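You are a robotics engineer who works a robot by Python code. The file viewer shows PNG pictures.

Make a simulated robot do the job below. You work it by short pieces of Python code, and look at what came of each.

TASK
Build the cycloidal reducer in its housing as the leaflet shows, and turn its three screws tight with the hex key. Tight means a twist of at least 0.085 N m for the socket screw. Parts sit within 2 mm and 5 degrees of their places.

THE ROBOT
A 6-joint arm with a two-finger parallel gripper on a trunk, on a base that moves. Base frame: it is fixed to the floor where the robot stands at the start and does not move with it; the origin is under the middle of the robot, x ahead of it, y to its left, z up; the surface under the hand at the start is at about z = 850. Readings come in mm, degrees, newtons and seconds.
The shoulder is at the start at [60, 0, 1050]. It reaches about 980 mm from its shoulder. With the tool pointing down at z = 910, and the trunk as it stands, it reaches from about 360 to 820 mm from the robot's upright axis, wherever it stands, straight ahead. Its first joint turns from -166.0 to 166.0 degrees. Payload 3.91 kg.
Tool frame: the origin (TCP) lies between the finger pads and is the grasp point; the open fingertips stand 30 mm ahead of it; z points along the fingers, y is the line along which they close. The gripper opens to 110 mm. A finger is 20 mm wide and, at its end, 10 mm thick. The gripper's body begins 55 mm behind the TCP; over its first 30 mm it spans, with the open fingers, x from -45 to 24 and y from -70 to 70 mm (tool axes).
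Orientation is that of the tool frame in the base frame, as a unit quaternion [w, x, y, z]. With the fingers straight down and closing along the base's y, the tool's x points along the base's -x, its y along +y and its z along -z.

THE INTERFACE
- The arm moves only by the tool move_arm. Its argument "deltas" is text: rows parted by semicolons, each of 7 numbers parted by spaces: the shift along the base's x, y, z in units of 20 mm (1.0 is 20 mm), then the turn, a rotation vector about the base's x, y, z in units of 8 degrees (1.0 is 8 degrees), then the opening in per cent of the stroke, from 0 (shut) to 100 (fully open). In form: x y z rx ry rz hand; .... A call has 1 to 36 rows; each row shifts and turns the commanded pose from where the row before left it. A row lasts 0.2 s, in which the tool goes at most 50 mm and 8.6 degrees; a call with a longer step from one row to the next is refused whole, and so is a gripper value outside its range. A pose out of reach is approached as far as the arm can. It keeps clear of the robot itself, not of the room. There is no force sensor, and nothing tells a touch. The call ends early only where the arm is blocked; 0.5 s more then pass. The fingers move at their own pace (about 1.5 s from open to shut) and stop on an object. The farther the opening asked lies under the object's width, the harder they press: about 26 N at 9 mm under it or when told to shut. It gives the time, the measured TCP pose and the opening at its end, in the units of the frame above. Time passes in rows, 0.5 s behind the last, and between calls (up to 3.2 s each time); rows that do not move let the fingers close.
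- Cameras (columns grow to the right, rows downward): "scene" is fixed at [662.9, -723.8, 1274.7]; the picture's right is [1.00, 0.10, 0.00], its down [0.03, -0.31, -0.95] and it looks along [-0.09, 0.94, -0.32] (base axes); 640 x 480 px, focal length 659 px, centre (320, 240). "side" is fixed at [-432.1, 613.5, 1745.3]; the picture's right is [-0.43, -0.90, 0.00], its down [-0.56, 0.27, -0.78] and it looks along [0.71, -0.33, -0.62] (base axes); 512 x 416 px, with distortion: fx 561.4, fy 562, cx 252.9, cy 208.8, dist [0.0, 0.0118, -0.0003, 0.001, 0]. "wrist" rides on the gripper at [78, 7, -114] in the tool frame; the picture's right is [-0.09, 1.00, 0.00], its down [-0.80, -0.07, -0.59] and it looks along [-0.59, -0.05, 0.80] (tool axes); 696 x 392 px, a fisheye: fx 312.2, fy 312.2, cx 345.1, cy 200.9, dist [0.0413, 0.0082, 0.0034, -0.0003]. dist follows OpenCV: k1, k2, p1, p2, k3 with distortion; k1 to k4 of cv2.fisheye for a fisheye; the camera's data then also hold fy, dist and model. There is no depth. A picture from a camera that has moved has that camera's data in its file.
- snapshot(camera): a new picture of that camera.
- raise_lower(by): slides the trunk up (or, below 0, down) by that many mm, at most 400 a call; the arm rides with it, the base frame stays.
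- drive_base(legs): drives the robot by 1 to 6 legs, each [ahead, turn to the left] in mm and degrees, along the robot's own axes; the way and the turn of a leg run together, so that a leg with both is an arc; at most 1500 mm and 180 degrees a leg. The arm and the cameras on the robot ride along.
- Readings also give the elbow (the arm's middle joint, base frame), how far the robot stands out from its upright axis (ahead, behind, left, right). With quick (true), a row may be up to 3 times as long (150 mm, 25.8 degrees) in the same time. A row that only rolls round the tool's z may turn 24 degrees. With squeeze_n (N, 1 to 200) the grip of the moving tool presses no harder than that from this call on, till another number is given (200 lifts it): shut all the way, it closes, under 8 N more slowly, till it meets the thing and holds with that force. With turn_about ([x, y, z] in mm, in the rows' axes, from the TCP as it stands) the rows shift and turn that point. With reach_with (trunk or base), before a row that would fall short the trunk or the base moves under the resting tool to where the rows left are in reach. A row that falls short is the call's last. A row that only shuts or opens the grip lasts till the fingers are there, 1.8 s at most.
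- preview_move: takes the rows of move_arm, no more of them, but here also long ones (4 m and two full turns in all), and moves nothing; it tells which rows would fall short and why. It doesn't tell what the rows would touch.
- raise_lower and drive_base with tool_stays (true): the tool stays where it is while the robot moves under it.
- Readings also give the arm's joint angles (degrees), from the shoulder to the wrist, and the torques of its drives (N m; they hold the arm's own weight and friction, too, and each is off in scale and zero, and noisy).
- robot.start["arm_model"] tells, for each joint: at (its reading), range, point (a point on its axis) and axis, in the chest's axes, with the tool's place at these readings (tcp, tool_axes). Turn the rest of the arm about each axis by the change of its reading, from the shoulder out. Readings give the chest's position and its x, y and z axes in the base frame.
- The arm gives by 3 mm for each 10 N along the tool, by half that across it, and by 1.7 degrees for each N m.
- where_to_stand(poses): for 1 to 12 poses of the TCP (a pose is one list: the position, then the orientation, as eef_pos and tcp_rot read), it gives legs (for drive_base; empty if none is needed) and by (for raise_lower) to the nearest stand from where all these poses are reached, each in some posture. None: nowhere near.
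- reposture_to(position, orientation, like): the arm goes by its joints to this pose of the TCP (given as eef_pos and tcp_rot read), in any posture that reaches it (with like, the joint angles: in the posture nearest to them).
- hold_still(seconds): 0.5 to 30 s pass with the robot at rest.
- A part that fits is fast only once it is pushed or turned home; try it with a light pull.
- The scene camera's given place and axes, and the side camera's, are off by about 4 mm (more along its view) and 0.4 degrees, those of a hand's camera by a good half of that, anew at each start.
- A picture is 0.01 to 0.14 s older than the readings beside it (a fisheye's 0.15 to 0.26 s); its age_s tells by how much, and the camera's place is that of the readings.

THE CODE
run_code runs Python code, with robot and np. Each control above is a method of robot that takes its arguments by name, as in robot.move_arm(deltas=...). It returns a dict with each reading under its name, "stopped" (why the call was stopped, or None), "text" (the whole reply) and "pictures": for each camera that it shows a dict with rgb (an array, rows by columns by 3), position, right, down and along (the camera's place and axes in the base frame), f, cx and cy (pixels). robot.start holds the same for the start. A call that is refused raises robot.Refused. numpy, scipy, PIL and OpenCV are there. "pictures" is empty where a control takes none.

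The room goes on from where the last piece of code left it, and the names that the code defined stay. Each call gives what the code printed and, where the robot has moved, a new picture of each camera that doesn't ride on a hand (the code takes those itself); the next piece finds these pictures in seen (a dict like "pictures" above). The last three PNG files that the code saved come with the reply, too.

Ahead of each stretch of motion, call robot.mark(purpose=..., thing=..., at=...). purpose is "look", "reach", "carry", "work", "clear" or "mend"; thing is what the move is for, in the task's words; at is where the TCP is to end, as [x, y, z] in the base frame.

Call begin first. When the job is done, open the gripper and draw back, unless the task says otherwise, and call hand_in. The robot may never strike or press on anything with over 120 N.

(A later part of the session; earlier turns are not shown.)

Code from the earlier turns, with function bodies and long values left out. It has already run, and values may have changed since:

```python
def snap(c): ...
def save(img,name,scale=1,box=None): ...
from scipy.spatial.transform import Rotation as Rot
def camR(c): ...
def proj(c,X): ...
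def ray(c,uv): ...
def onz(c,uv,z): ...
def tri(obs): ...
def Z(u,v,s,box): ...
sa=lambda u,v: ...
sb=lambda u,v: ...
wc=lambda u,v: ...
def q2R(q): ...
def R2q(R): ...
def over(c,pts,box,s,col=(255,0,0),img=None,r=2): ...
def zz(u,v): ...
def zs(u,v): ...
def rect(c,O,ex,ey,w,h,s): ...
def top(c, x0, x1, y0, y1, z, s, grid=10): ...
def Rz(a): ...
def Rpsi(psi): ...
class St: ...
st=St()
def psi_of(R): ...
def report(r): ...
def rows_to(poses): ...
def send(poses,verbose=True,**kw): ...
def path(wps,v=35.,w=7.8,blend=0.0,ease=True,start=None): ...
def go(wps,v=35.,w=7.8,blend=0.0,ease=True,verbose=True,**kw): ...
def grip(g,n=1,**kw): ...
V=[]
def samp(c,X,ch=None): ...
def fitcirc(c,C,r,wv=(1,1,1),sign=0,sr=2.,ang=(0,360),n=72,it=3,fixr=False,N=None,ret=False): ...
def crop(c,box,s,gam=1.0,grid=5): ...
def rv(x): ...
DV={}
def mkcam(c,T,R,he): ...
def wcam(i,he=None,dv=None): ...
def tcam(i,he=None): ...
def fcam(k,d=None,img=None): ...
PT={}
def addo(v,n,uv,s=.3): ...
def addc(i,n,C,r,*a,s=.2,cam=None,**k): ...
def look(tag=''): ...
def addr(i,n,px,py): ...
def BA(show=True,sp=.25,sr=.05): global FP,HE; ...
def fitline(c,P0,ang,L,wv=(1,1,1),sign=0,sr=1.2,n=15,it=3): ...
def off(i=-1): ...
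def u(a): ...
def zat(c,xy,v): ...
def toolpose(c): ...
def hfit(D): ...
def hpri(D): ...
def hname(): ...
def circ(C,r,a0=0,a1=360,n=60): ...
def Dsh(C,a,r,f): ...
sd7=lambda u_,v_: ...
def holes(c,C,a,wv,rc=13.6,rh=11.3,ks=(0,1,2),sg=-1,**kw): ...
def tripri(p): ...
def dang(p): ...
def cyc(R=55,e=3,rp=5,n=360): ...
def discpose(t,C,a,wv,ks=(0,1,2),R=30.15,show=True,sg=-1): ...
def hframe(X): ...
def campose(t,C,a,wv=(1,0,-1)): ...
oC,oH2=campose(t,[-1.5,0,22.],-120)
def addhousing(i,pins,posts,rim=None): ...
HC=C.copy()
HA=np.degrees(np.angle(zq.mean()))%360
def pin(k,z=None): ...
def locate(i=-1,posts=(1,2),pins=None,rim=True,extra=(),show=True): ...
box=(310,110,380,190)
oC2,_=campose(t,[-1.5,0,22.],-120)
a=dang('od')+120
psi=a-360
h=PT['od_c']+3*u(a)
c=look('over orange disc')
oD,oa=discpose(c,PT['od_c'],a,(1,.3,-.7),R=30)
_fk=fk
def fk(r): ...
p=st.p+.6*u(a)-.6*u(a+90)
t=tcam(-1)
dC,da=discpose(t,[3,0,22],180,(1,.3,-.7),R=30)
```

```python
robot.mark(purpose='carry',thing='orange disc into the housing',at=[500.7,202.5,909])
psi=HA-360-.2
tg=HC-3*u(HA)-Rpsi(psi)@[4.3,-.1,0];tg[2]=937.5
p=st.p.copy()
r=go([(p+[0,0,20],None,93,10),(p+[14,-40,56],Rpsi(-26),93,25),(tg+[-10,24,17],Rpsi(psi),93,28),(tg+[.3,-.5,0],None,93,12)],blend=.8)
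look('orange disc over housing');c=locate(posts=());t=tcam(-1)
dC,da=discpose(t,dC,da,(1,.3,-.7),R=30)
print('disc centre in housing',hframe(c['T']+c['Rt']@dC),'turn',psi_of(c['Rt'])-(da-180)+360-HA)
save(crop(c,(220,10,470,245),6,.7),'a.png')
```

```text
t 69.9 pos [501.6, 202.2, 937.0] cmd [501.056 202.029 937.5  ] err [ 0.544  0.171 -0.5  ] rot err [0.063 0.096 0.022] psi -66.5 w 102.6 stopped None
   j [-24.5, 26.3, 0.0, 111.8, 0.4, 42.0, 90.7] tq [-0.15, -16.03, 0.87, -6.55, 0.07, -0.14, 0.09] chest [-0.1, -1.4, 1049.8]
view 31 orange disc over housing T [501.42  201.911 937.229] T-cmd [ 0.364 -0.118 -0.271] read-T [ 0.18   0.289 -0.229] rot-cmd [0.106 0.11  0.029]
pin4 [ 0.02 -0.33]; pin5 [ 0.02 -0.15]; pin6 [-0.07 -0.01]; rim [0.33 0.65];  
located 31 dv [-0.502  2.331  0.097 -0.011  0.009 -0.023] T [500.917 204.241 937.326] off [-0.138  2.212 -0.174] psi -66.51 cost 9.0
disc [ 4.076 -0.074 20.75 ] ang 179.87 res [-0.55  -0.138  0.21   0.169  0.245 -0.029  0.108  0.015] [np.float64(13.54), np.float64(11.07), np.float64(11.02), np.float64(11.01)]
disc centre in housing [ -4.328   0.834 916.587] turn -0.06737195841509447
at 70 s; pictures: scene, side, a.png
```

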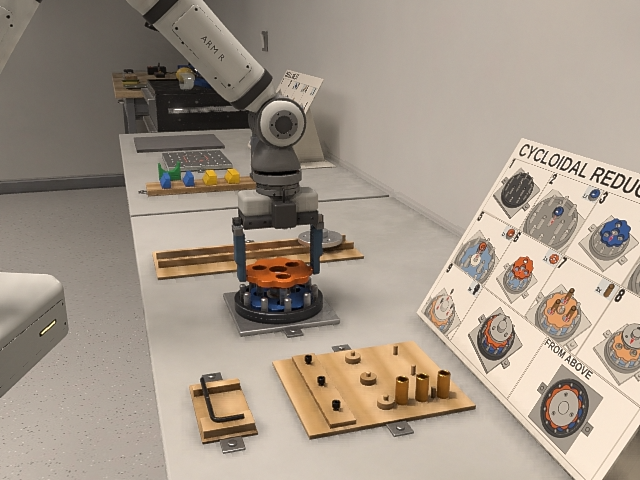

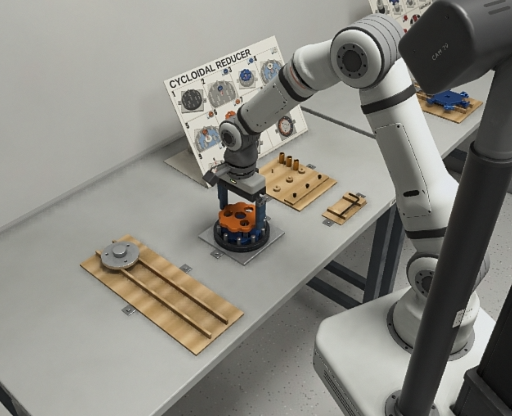

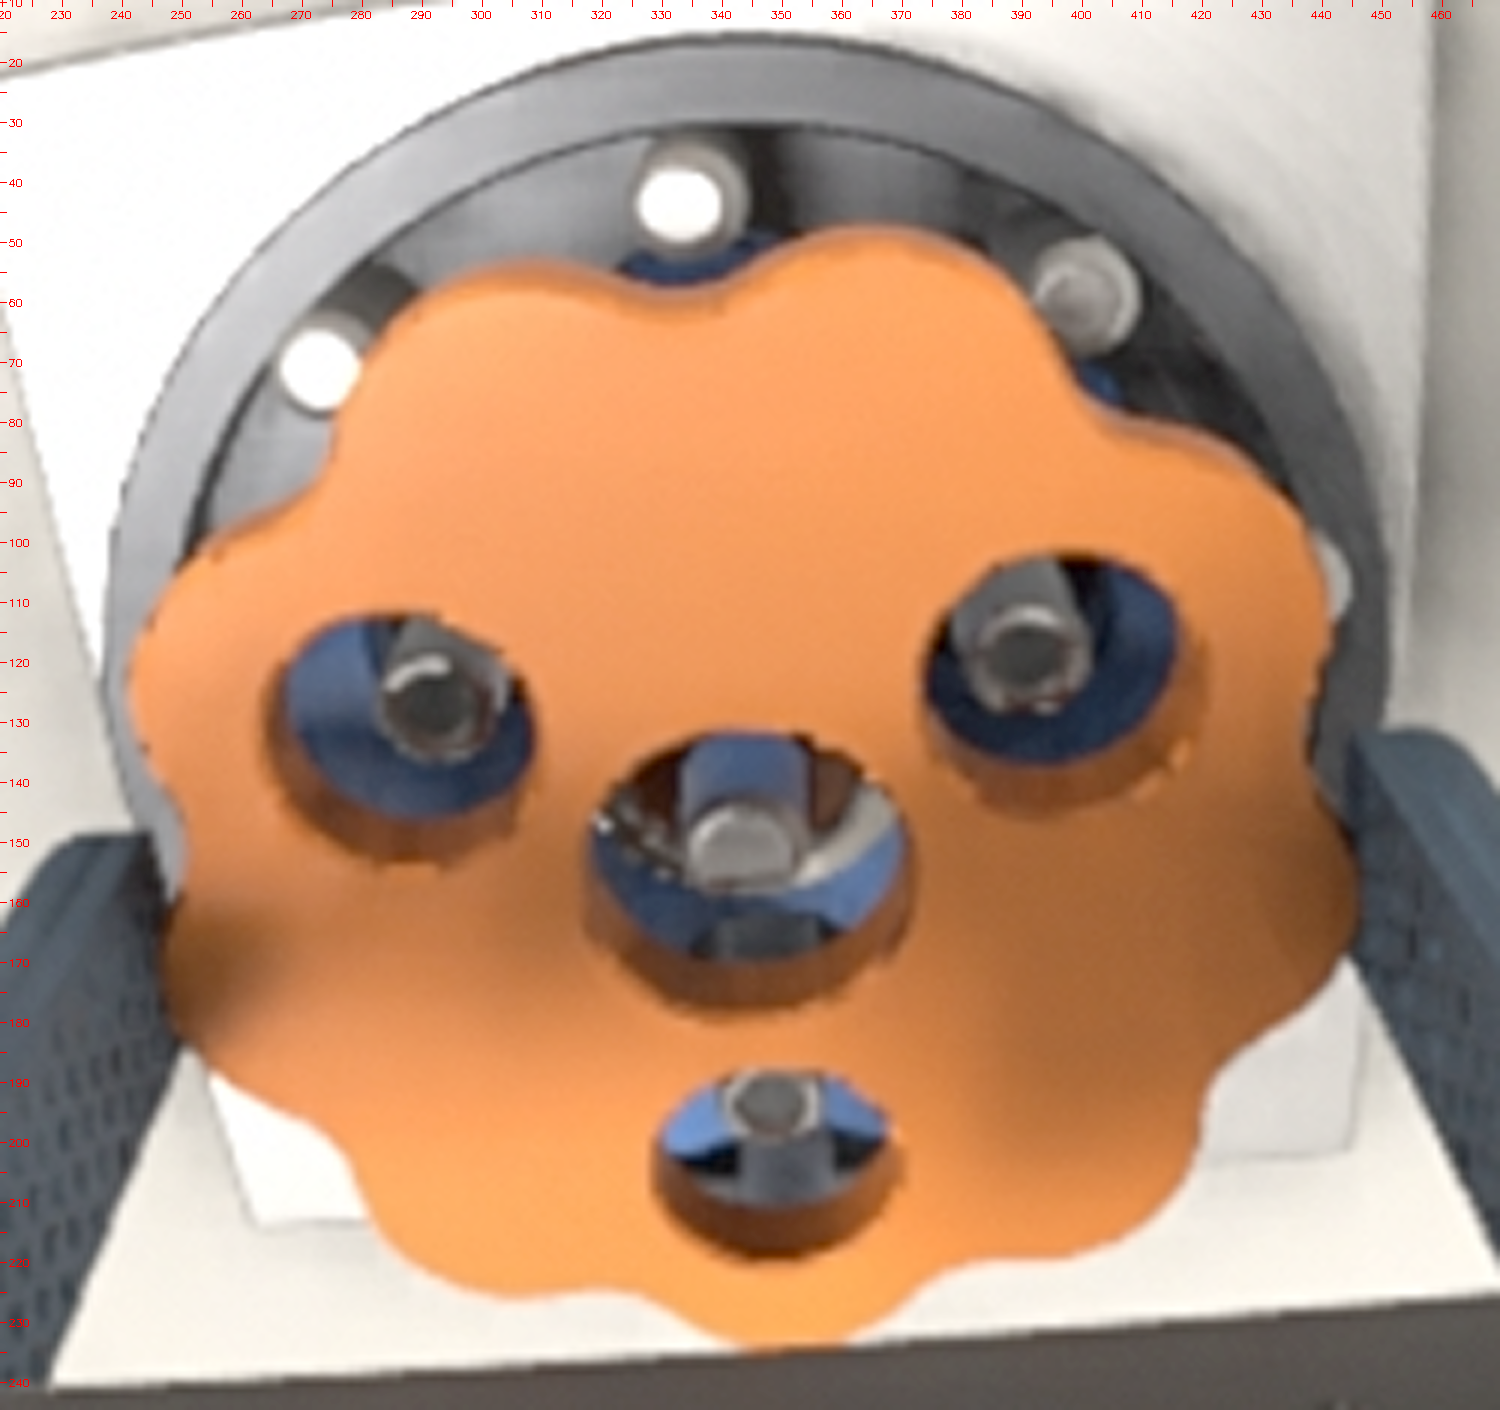

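```python
p=st.p+1.3*u(HA)-.8*u(HA+90)
r=go([(p+[0,0,-3],None,93),([p[0],p[1],924.8],None,93)],v=5)
look('orange disc above pins');DV[len(V)-1]=DV[len(V)-2].copy();c=locate(posts=(1,2));dC,da=discpose(tcam(-1),dC,da,(1,.3,-.7),R=30)
print('disc centre in housing',hframe(c['T']+c['Rt']@dC),'turn',psi_of(c['Rt'])-(da-180)+360-HA)
save(crop(c,(220,10,470,245),6,.7),'a.png')
```

```text
t 71.1 pos [501.1, 200.6, 923.9] cmd [500.846 200.517 924.8  ] err [ 0.254  0.083 -0.9  ] rot err [0.03  0.255 0.022] psi -66.5 w 102.6 stopped None
   j [-24.4, 27.4, 0.0, 112.4, 0.4, 40.3, 90.6] tq [-0.5, -16.44, 0.89, -6.57, 0.18, -0.11, 0.06] chest [0.1, -1.4, 1049.8]
view 32 orange disc above pins T [500.777 200.91  924.509] T-cmd [-0.069  0.393 -0.291] read-T [ 0.323 -0.31  -0.609] rot-cmd [0.076 0.18  0.002]
pin3 [-0.27  0.28]; pin4 [-0.05 -0.15]; pin5 [-0.03 -0.03]; pin6 [0.03 0.17]; pin7 [-0.06  0.47]; rim [0.29 0.64];  
located 32 dv [-0.021  0.531  1.166 -0.012  0.016  0.033] T [500.756 201.441 925.674] off [-0.09   0.924  0.874] psi -66.48 cost 7.6
disc [ 4.023 -0.126 20.822] ang 179.82 res [-0.411 -0.148  0.11   0.145  0.206  0.029  0.101 -0.012] [np.float64(13.55), np.float64(11.02), np.float64(11.01), np.float64(11.06)]
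disc centre in housing [ -1.777  -0.523 904.862] turn 0.019329917561378807
at 71 s; pictures: scene, side, a.png
```

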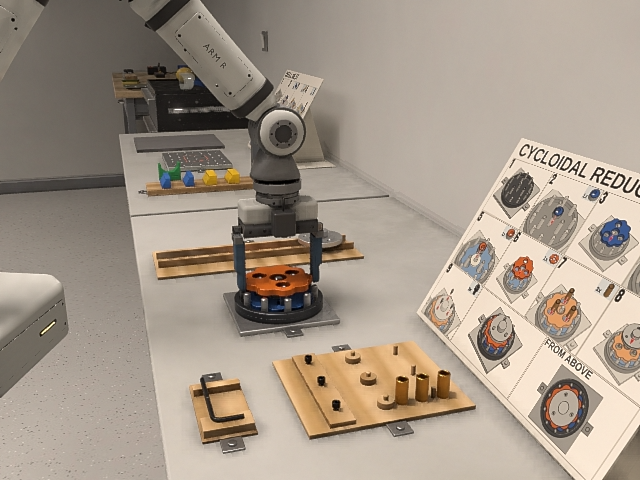

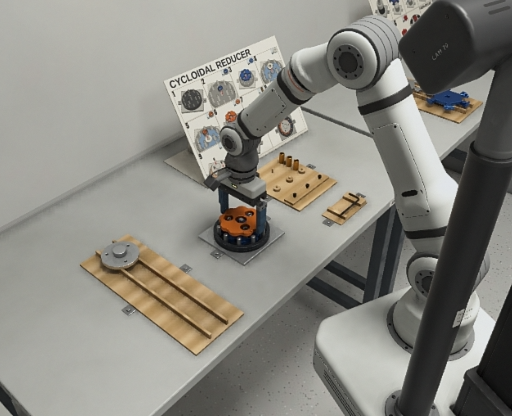

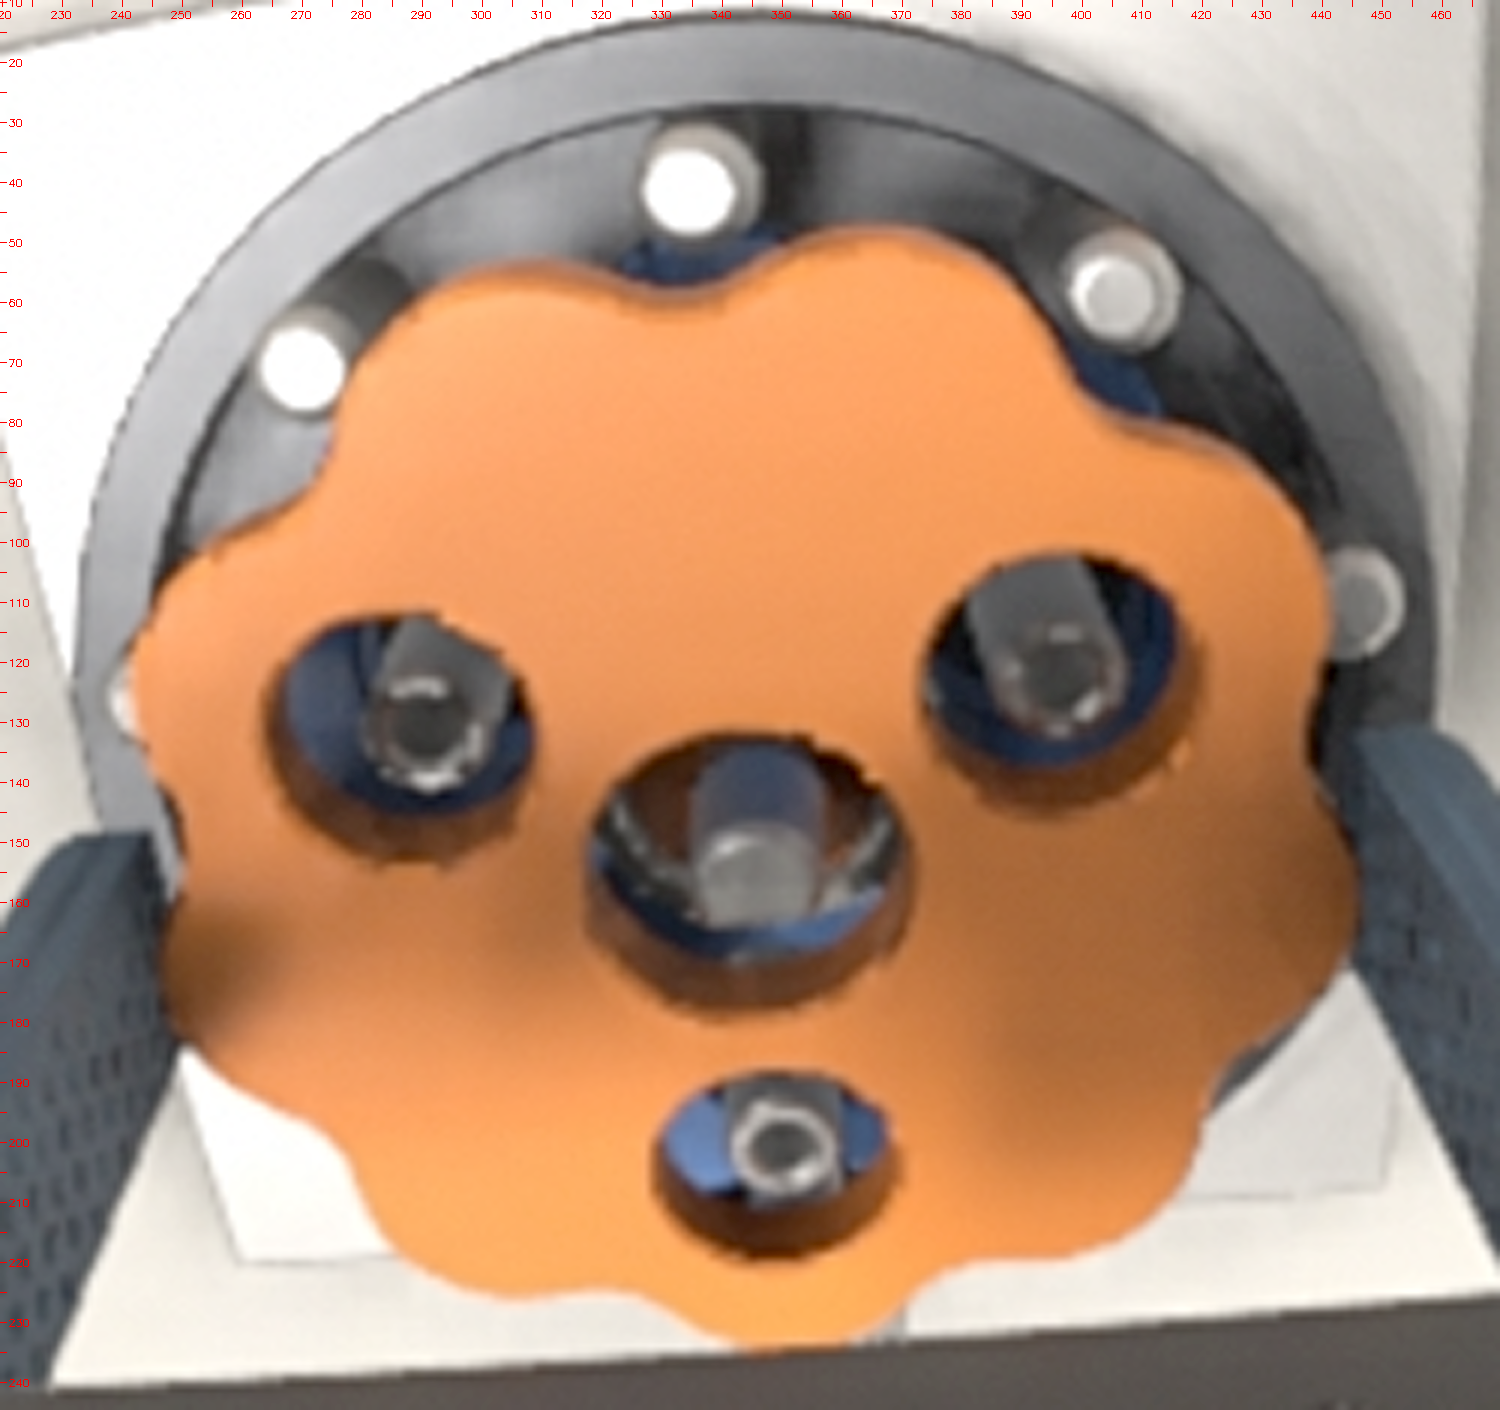

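```python
def look(tag=''):
    S_=snap('scene');D_=snap('side');snap('wrist')
    c=snap('wrist'); c['T']=np.array(st.last['eef_pos']); c['Rt']=q2R(st.last['tcp_rot']); c['cp']=st.p.copy(); c['cR']=st.R.copy(); c['w']=st.last['gripper_width']; c['tag']=tag; c['r']={k:v for k,v in st.last.items() if k!='pictures'}
    c['S']=S_;c['D']=D_
    V.append(c); T,R=toolpose(c); print('view',len(V)-1,tag,'T',T,'T-cmd',T-st.p,'rot-cmd',Rot.from_matrix(R@st.R.T).as_rotvec(degrees=True),'age',c['age_s']); return wcam(len(V)-1)
look('again');c=locate(posts=(0,1,2));dC,da=discpose(tcam(-1),dC,da,(1,.3,-.7),R=30)
print('disc centre in housing',hframe(c['T']+c['Rt']@dC),V[-1]['position'],V[-2]['position'])
for i in(-2,-1):
    t=tcam(i);print([fitcirc(t,onz(t,uv,35),3.35,(1,1,1),1,sr=1)[0] for uv in((334.5,41.5),(270,71),(405,58))])
```

```text
view 33 again T [500.777 200.91  924.509] T-cmd [-0.069  0.393 -0.291] rot-cmd [0.076 0.18  0.002] age 0.201
P0 [0.   0.06]; pin4 [ 0.02 -0.19]; pin5 [-0.02 -0.07]; pin6 [-0.01  0.09]; pin7 [-0.11  0.28]; rim [0.34 0.64];  
located 33 dv [ 0.011  0.535  1.13  -0.017  0.022  0.054] T [500.787 201.445 925.639] off [-0.058  0.928  0.839] psi -66.46 cost 8.0
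disc [ 4.025 -0.117 20.827] ang 179.81 res [-0.424 -0.157  0.115  0.167  0.221  0.024  0.094 -0.016] [np.float64(13.55), np.float64(11.0), np.float64(11.01), np.float64(11.05)]
disc centre in housing [ -1.769  -0.488 904.822] [ 475.4  275.8 1039. ] [ 475.4  275.8 1039. ]
[array([57.154,  0.234, 35.   ]), array([ 46.722, -31.958,  35.   ]), array([46.592, 32.6  , 35.   ])]
[array([57.167,  0.225, 35.   ]), array([ 46.739, -31.976,  35.   ]), array([46.602, 32.586, 35.   ])]
at 71 s; pictures: none, as the robot has not moved
```

```python
p=st.p-1.1*u(HA)+.4*u(HA+90)
r=go([(p+[0,0,-2],None,93)],v=2)
look('orange disc trimmed');c=locate(posts=(0,1,2));
e=hframe(c['T']+c['Rt']@dC);print('disc centre in housing',e)
if np.hypot(e[0]+3,e[1])<.65:
    p=st.p.copy()
    r=go([([p[0],p[1],915],None,93)],v=3)
    look('orange disc entering');c=locate(posts=(0,1,2));dC2,da2=discpose(tcam(-1),dC,da,(1,.3,-.7),R=30)
    print('disc centre in housing',hframe(c['T']+c['Rt']@dC2))
save(crop(c,(220,10,470,245),6,.7),'a.png')
```

```text
t 71.9 pos [502.1, 201.1, 921.6] cmd [500.77  201.685 922.8  ] err [ 1.33  -0.585 -1.2  ] rot err [0.063 0.096 0.022] psi -66.5 w 102.6 stopped None
   j [-24.5, 27.7, 0.0, 112.3, 0.4, 40.1, 90.7] tq [0.14, -16.15, 0.93, -6.82, 0.21, -0.13, -0.01] chest [-0.2, -1.5, 1049.8]
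view 34 orange disc trimmed T [501.282 201.701 922.153] T-cmd [ 0.512  0.016 -0.647] rot-cmd [0.108 0.119 0.019] age 0.201
P1 [0.18 0.1 ]; P2 [-0.05  0.19]; pin4 [ 0.06 -0.22]; pin5 [-0.07 -0.07]; pin6 [-0.11  0.04]; pin7 [0.2  0.27]; rim [0.23 0.72];  
located 34 dv [-0.246  1.08   0.203 -0.027  0.016  0.004] T [501.036 202.781 922.355] off [ 0.266  1.096 -0.445] psi -66.49 cost 8.8
disc centre in housing [ -2.89    0.304 901.538]
t 73.0 pos [500.8, 202.1, 914.1] cmd [500.77  201.685 915.   ] err [ 0.03   0.415 -0.9  ] rot err [0.03  0.255 0.022] psi -66.5 w 102.6 stopped None
   j [-24.5, 28.6, 0.0, 112.5, 0.3, 39.1, 90.8] tq [0.27, -16.14, 0.87, -6.45, 0.31, -0.22, -0.01] chest [-0.2, -1.5, 1049.8]
view 35 orange disc entering T [501.197 202.045 914.072] T-cmd [ 0.427  0.36  -0.928] rot-cmd [0.073 0.206 0.024] age 0.203
pin4 [ 0.07 -0.3 ]; pin5 [-0.01 -0.11]; pin6 [-0.06  0.01]; pin7 [-0.07  0.19]; rim [0.3  0.63];  
located 35 dv [ 0.414  1.057  0.573 -0.028  0.023  0.092] T [501.611 203.102 914.645] off [ 0.841  1.417 -0.355] psi -66.40 cost 8.0
disc [ 3.834 -0.174 20.466] ang 179.99 res [-0.161 -0.078 -0.089  0.408  0.348 -0.03  -0.103 -0.245] [np.float64(13.86), np.float64(11.13), np.float64(11.15), np.float64(11.4)]
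disc centre in housing [ -2.763   0.861 894.189]
at 73 s; pictures: scene, side, a.png
```

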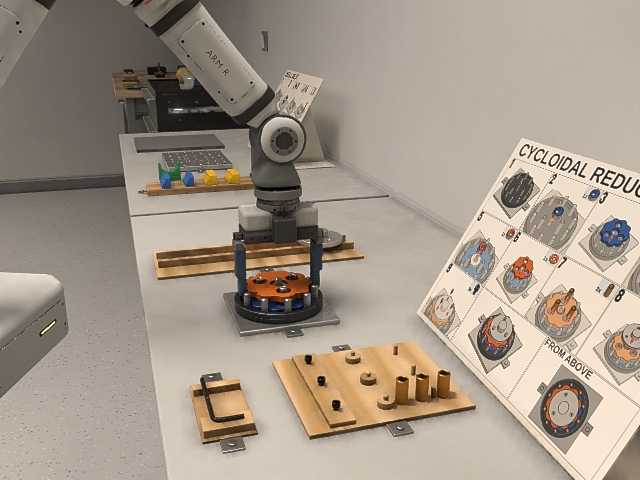

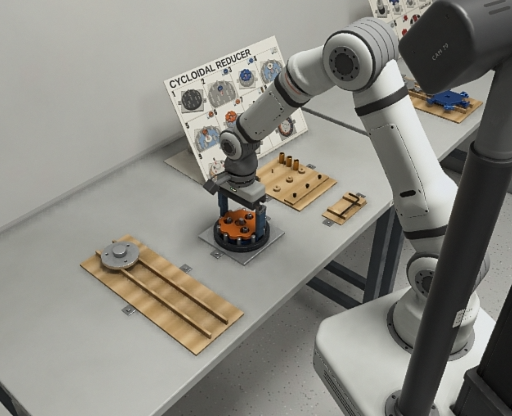

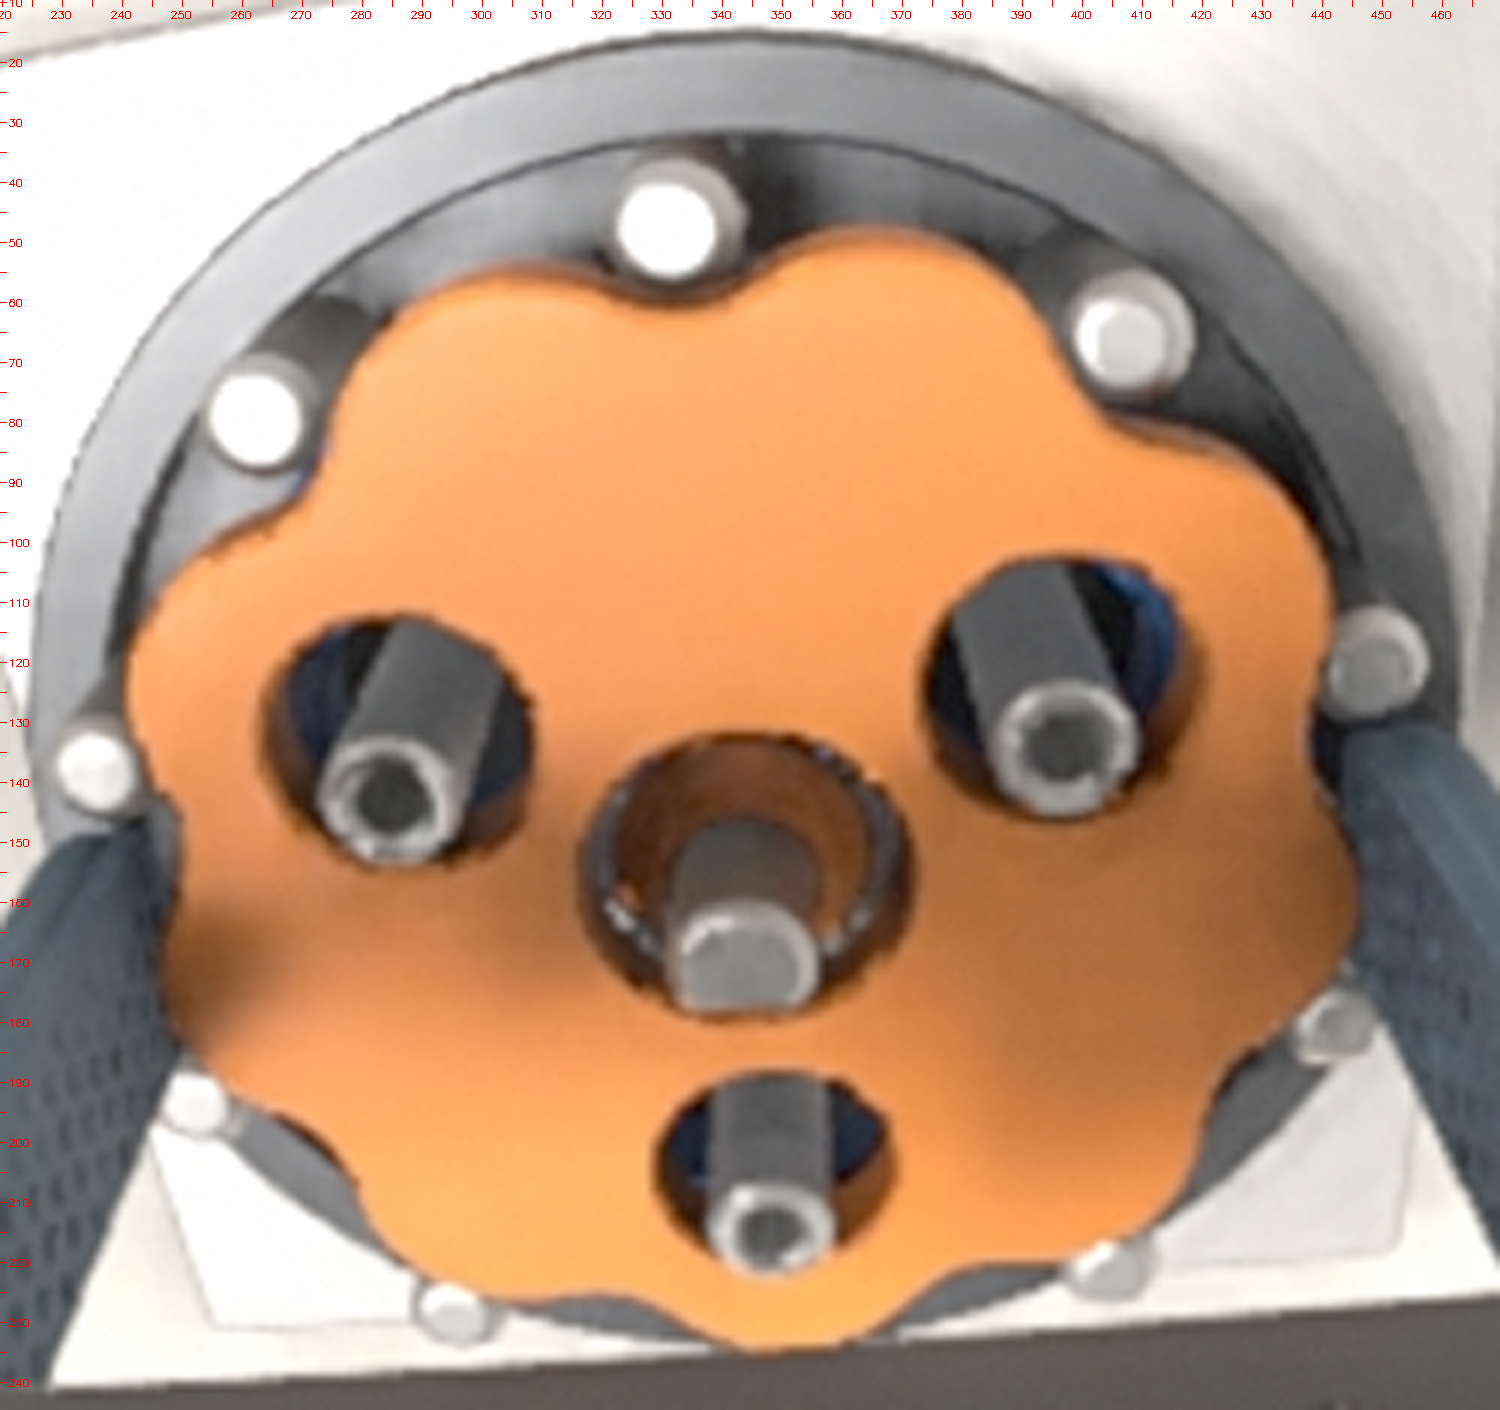

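```python
p=st.p-.4*u(HA+90);p[2]=908
r=send(path([(p,None,93)],v=3)+[(p,st.R,93),(p,st.R,107.5)])
look('orange disc released');c=locate(posts=(1,2));dC2,da2=discpose(tcam(-1),dC,da,(1,.3,-.7),R=30,ks=(1,2))
print('disc centre in housing',hframe(c['T']+c['Rt']@dC2))
save(crop(c,(220,10,470,245),6,.7),'a.png');save(crop(V[-1]['S'],(225,255,335,330),10,.7),'b.png')
c2=wcam(2)
save(np.hstack([top(wcam(1),665,750,-75,-10,887,9,5),top(c2,665,750,-75,-10,887,9,5)]),'c.png')
```

```text
t 74.9 pos [500.9, 200.8, 906.1] cmd [500.404 201.524 908.   ] err [ 0.496 -0.724 -1.9  ] rot err [ 0.033 -0.159  0.181] psi -66.3 w 107.5 stopped None
   j [-24.6, 29.1, 0.0, 113.2, 0.1, 37.7, 91.0] tq [0.24, -16.6, 0.88, -6.32, 0.24, 0.03, -0.01] chest [-0.1, -1.4, 1049.8]
view 36 orange disc released T [500.058 201.214 906.706] T-cmd [-0.345 -0.311 -1.294] rot-cmd [ 0.053 -0.055  0.096] age 0.205
P1 [0.14 0.28]; P2 [0.45 0.58]; pin3 [ 0.   -0.65]; pin4 [ 0.15 -0.24]; pin5 [-0.   -0.06]; pin6 [-0.12 -0.  ]; pin7 [-0.36 -0.03]; rim [0.16 0.7 ];  
located 36 dv [ 0.032  1.087 -0.385 -0.027 -0.001  0.078] T [500.09  202.301 906.321] off [-0.313  0.777 -1.679] psi -66.34 cost 13.1
disc [ 3.958  0.742 16.533] ang 179.41 res [ 0.19   0.128 -0.065 -0.112 -0.123 -0.012] [np.float64(13.89), np.float64(11.51), np.float64(11.32)]
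disc centre in housing [ -2.717   0.146 889.789]
at 75 s; pictures: scene, side, a.png, b.png, c.png
```

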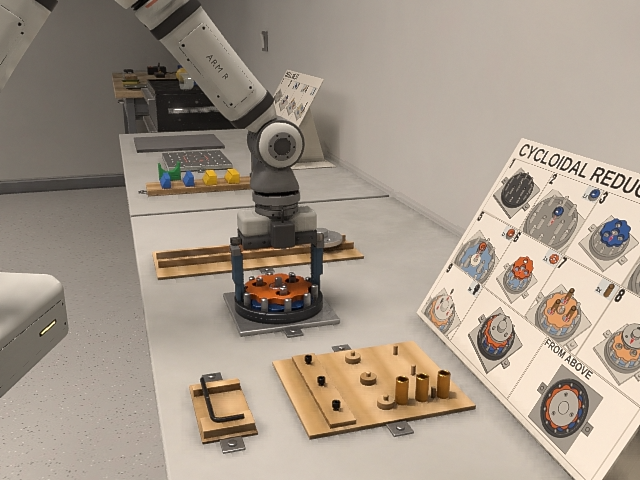

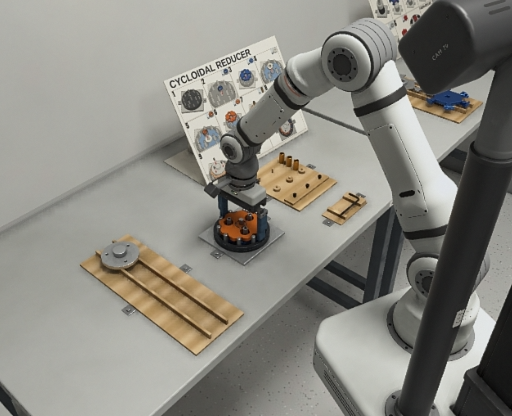

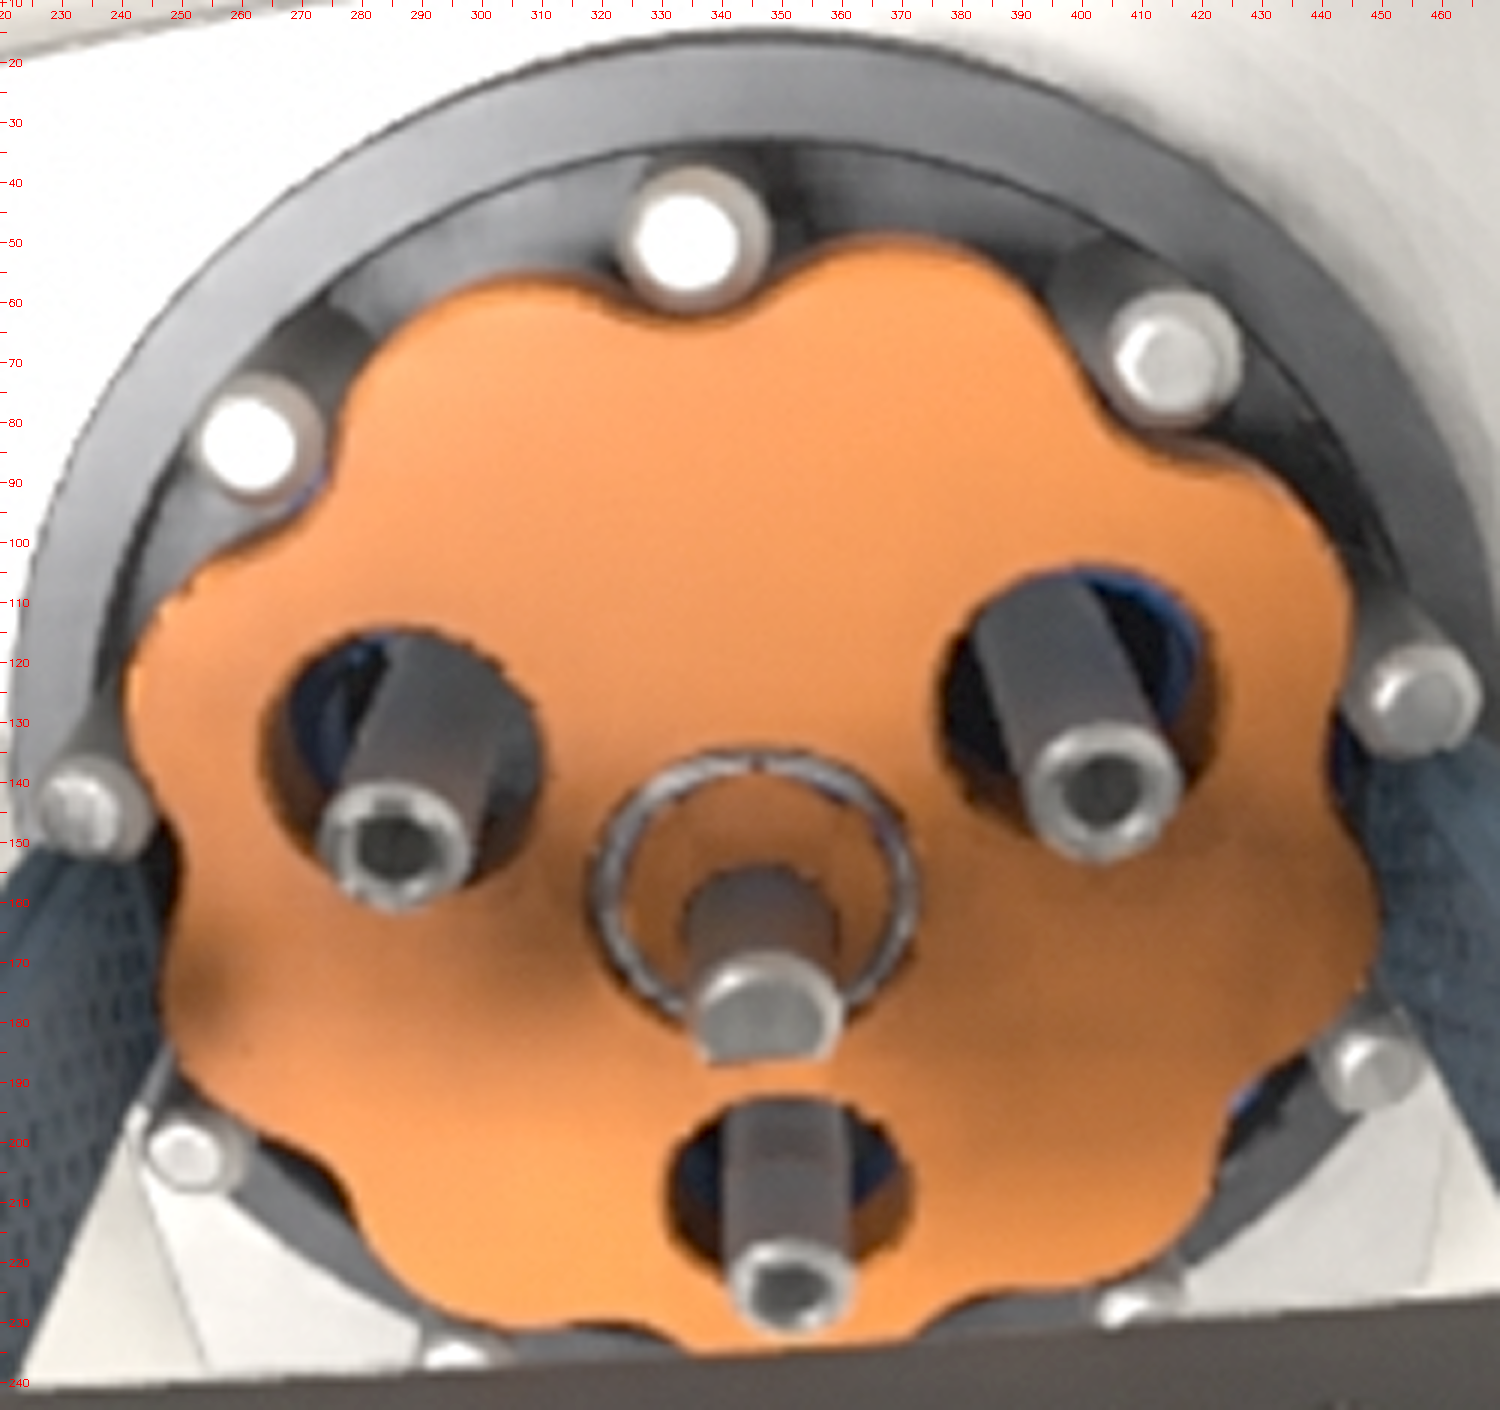

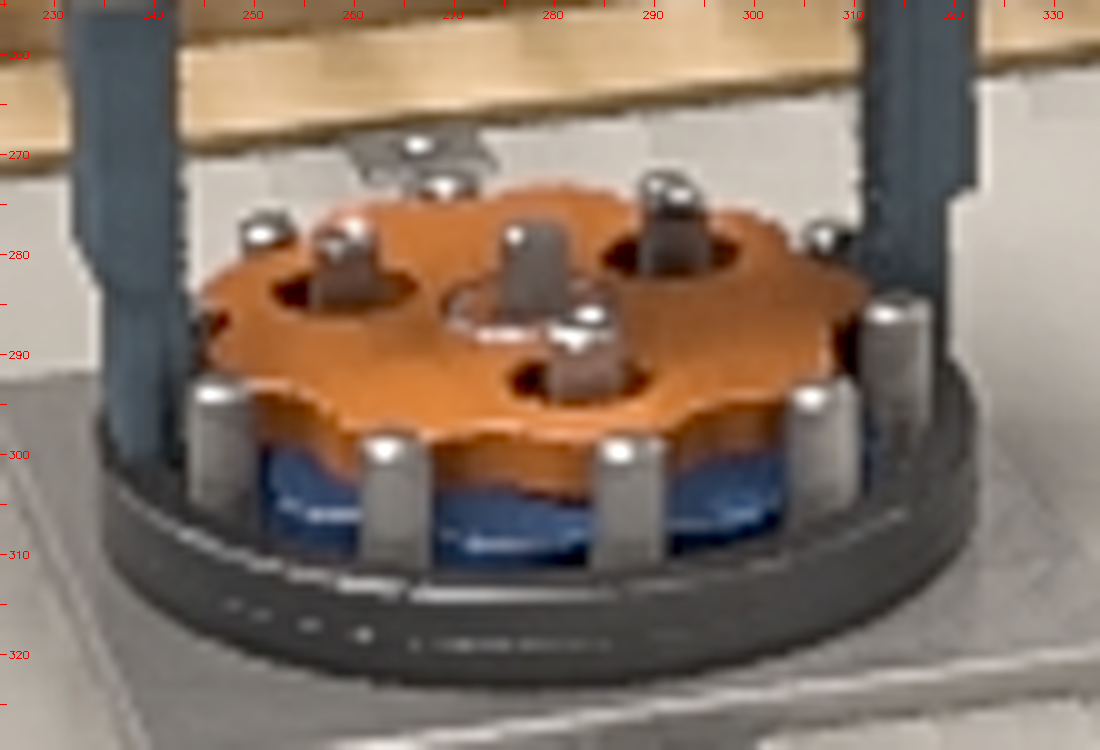

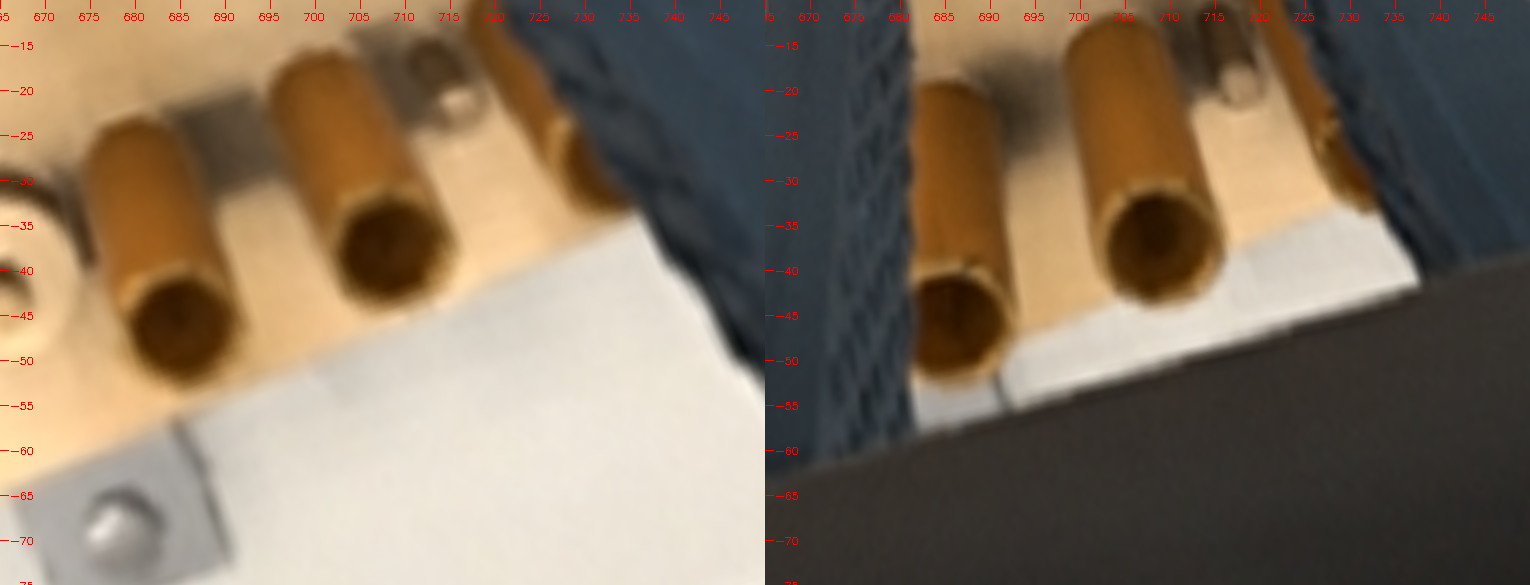

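```python
robot.mark(purpose='clear',thing='orange disc',at=[500,202,942])
p=st.p.copy();psi=HA-270
SL=[np.array([685.3,-46.3,887.]),np.array([708.7,-37.3,887.]),np.array([733.,-26.5,887.])]
h=SL[0].copy();h[2]=931
poses=path([([p[0],p[1],938],None,107.5,12),(np.array([p[0]+22,p[1]-30,958]),Rpsi(-58),30),(h+[-20,26,24],Rpsi(psi),30),(h,None,30,15)],v=35,w=8.2,blend=.7)
robot.mark(purpose='reach',thing='first brass sleeve',at=[685.3,-46.3,907])
r=send(poses)
c=look('over sleeve A');save(V[-1],'a.png',2)
save(np.hstack([top(c,665,750,-75,-10,887,9,5),crop(V[-1]['S'],(380,350,465,415),9)]),'b.png')
for X in SL: print(fitcirc(c,X,5.7,(1,1,1),-1,sr=1.5))
```

```text
t 79.2 pos [685.5, -47.0, 929.2] cmd [685.3 -46.3 931. ] err [ 0.2 -0.7 -1.8] rot err [ 0.136 -0.089 -0.147] psi 23.5 w 29.6 stopped None
   j [4.3, 43.2, 0.0, 81.7, 0.1, 55.0, -27.8] tq [-0.21, -21.77, 0.85, -7.65, 0.08, -0.13, 0.1] chest [-0.1, -1.5, 1049.9]
view 37 over sleeve A T [684.633 -46.205 929.9  ] T-cmd [-0.667  0.095 -1.1  ] rot-cmd [ 0.108 -0.083 -0.151] age 0.226
(array([685.35 , -48.284, 887.   ]), np.float64(5.80795150098477), np.float64(0.23980326022926904))
(array([708.588, -39.467, 887.   ]), np.float64(5.720710033115645), np.float64(0.2075137600965641))
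(array([733.675, -28.934, 887.   ]), np.float64(5.795491339380227), np.float64(0.3403039355570052))
at 79 s; pictures: scene, side, a.png, b.png
```

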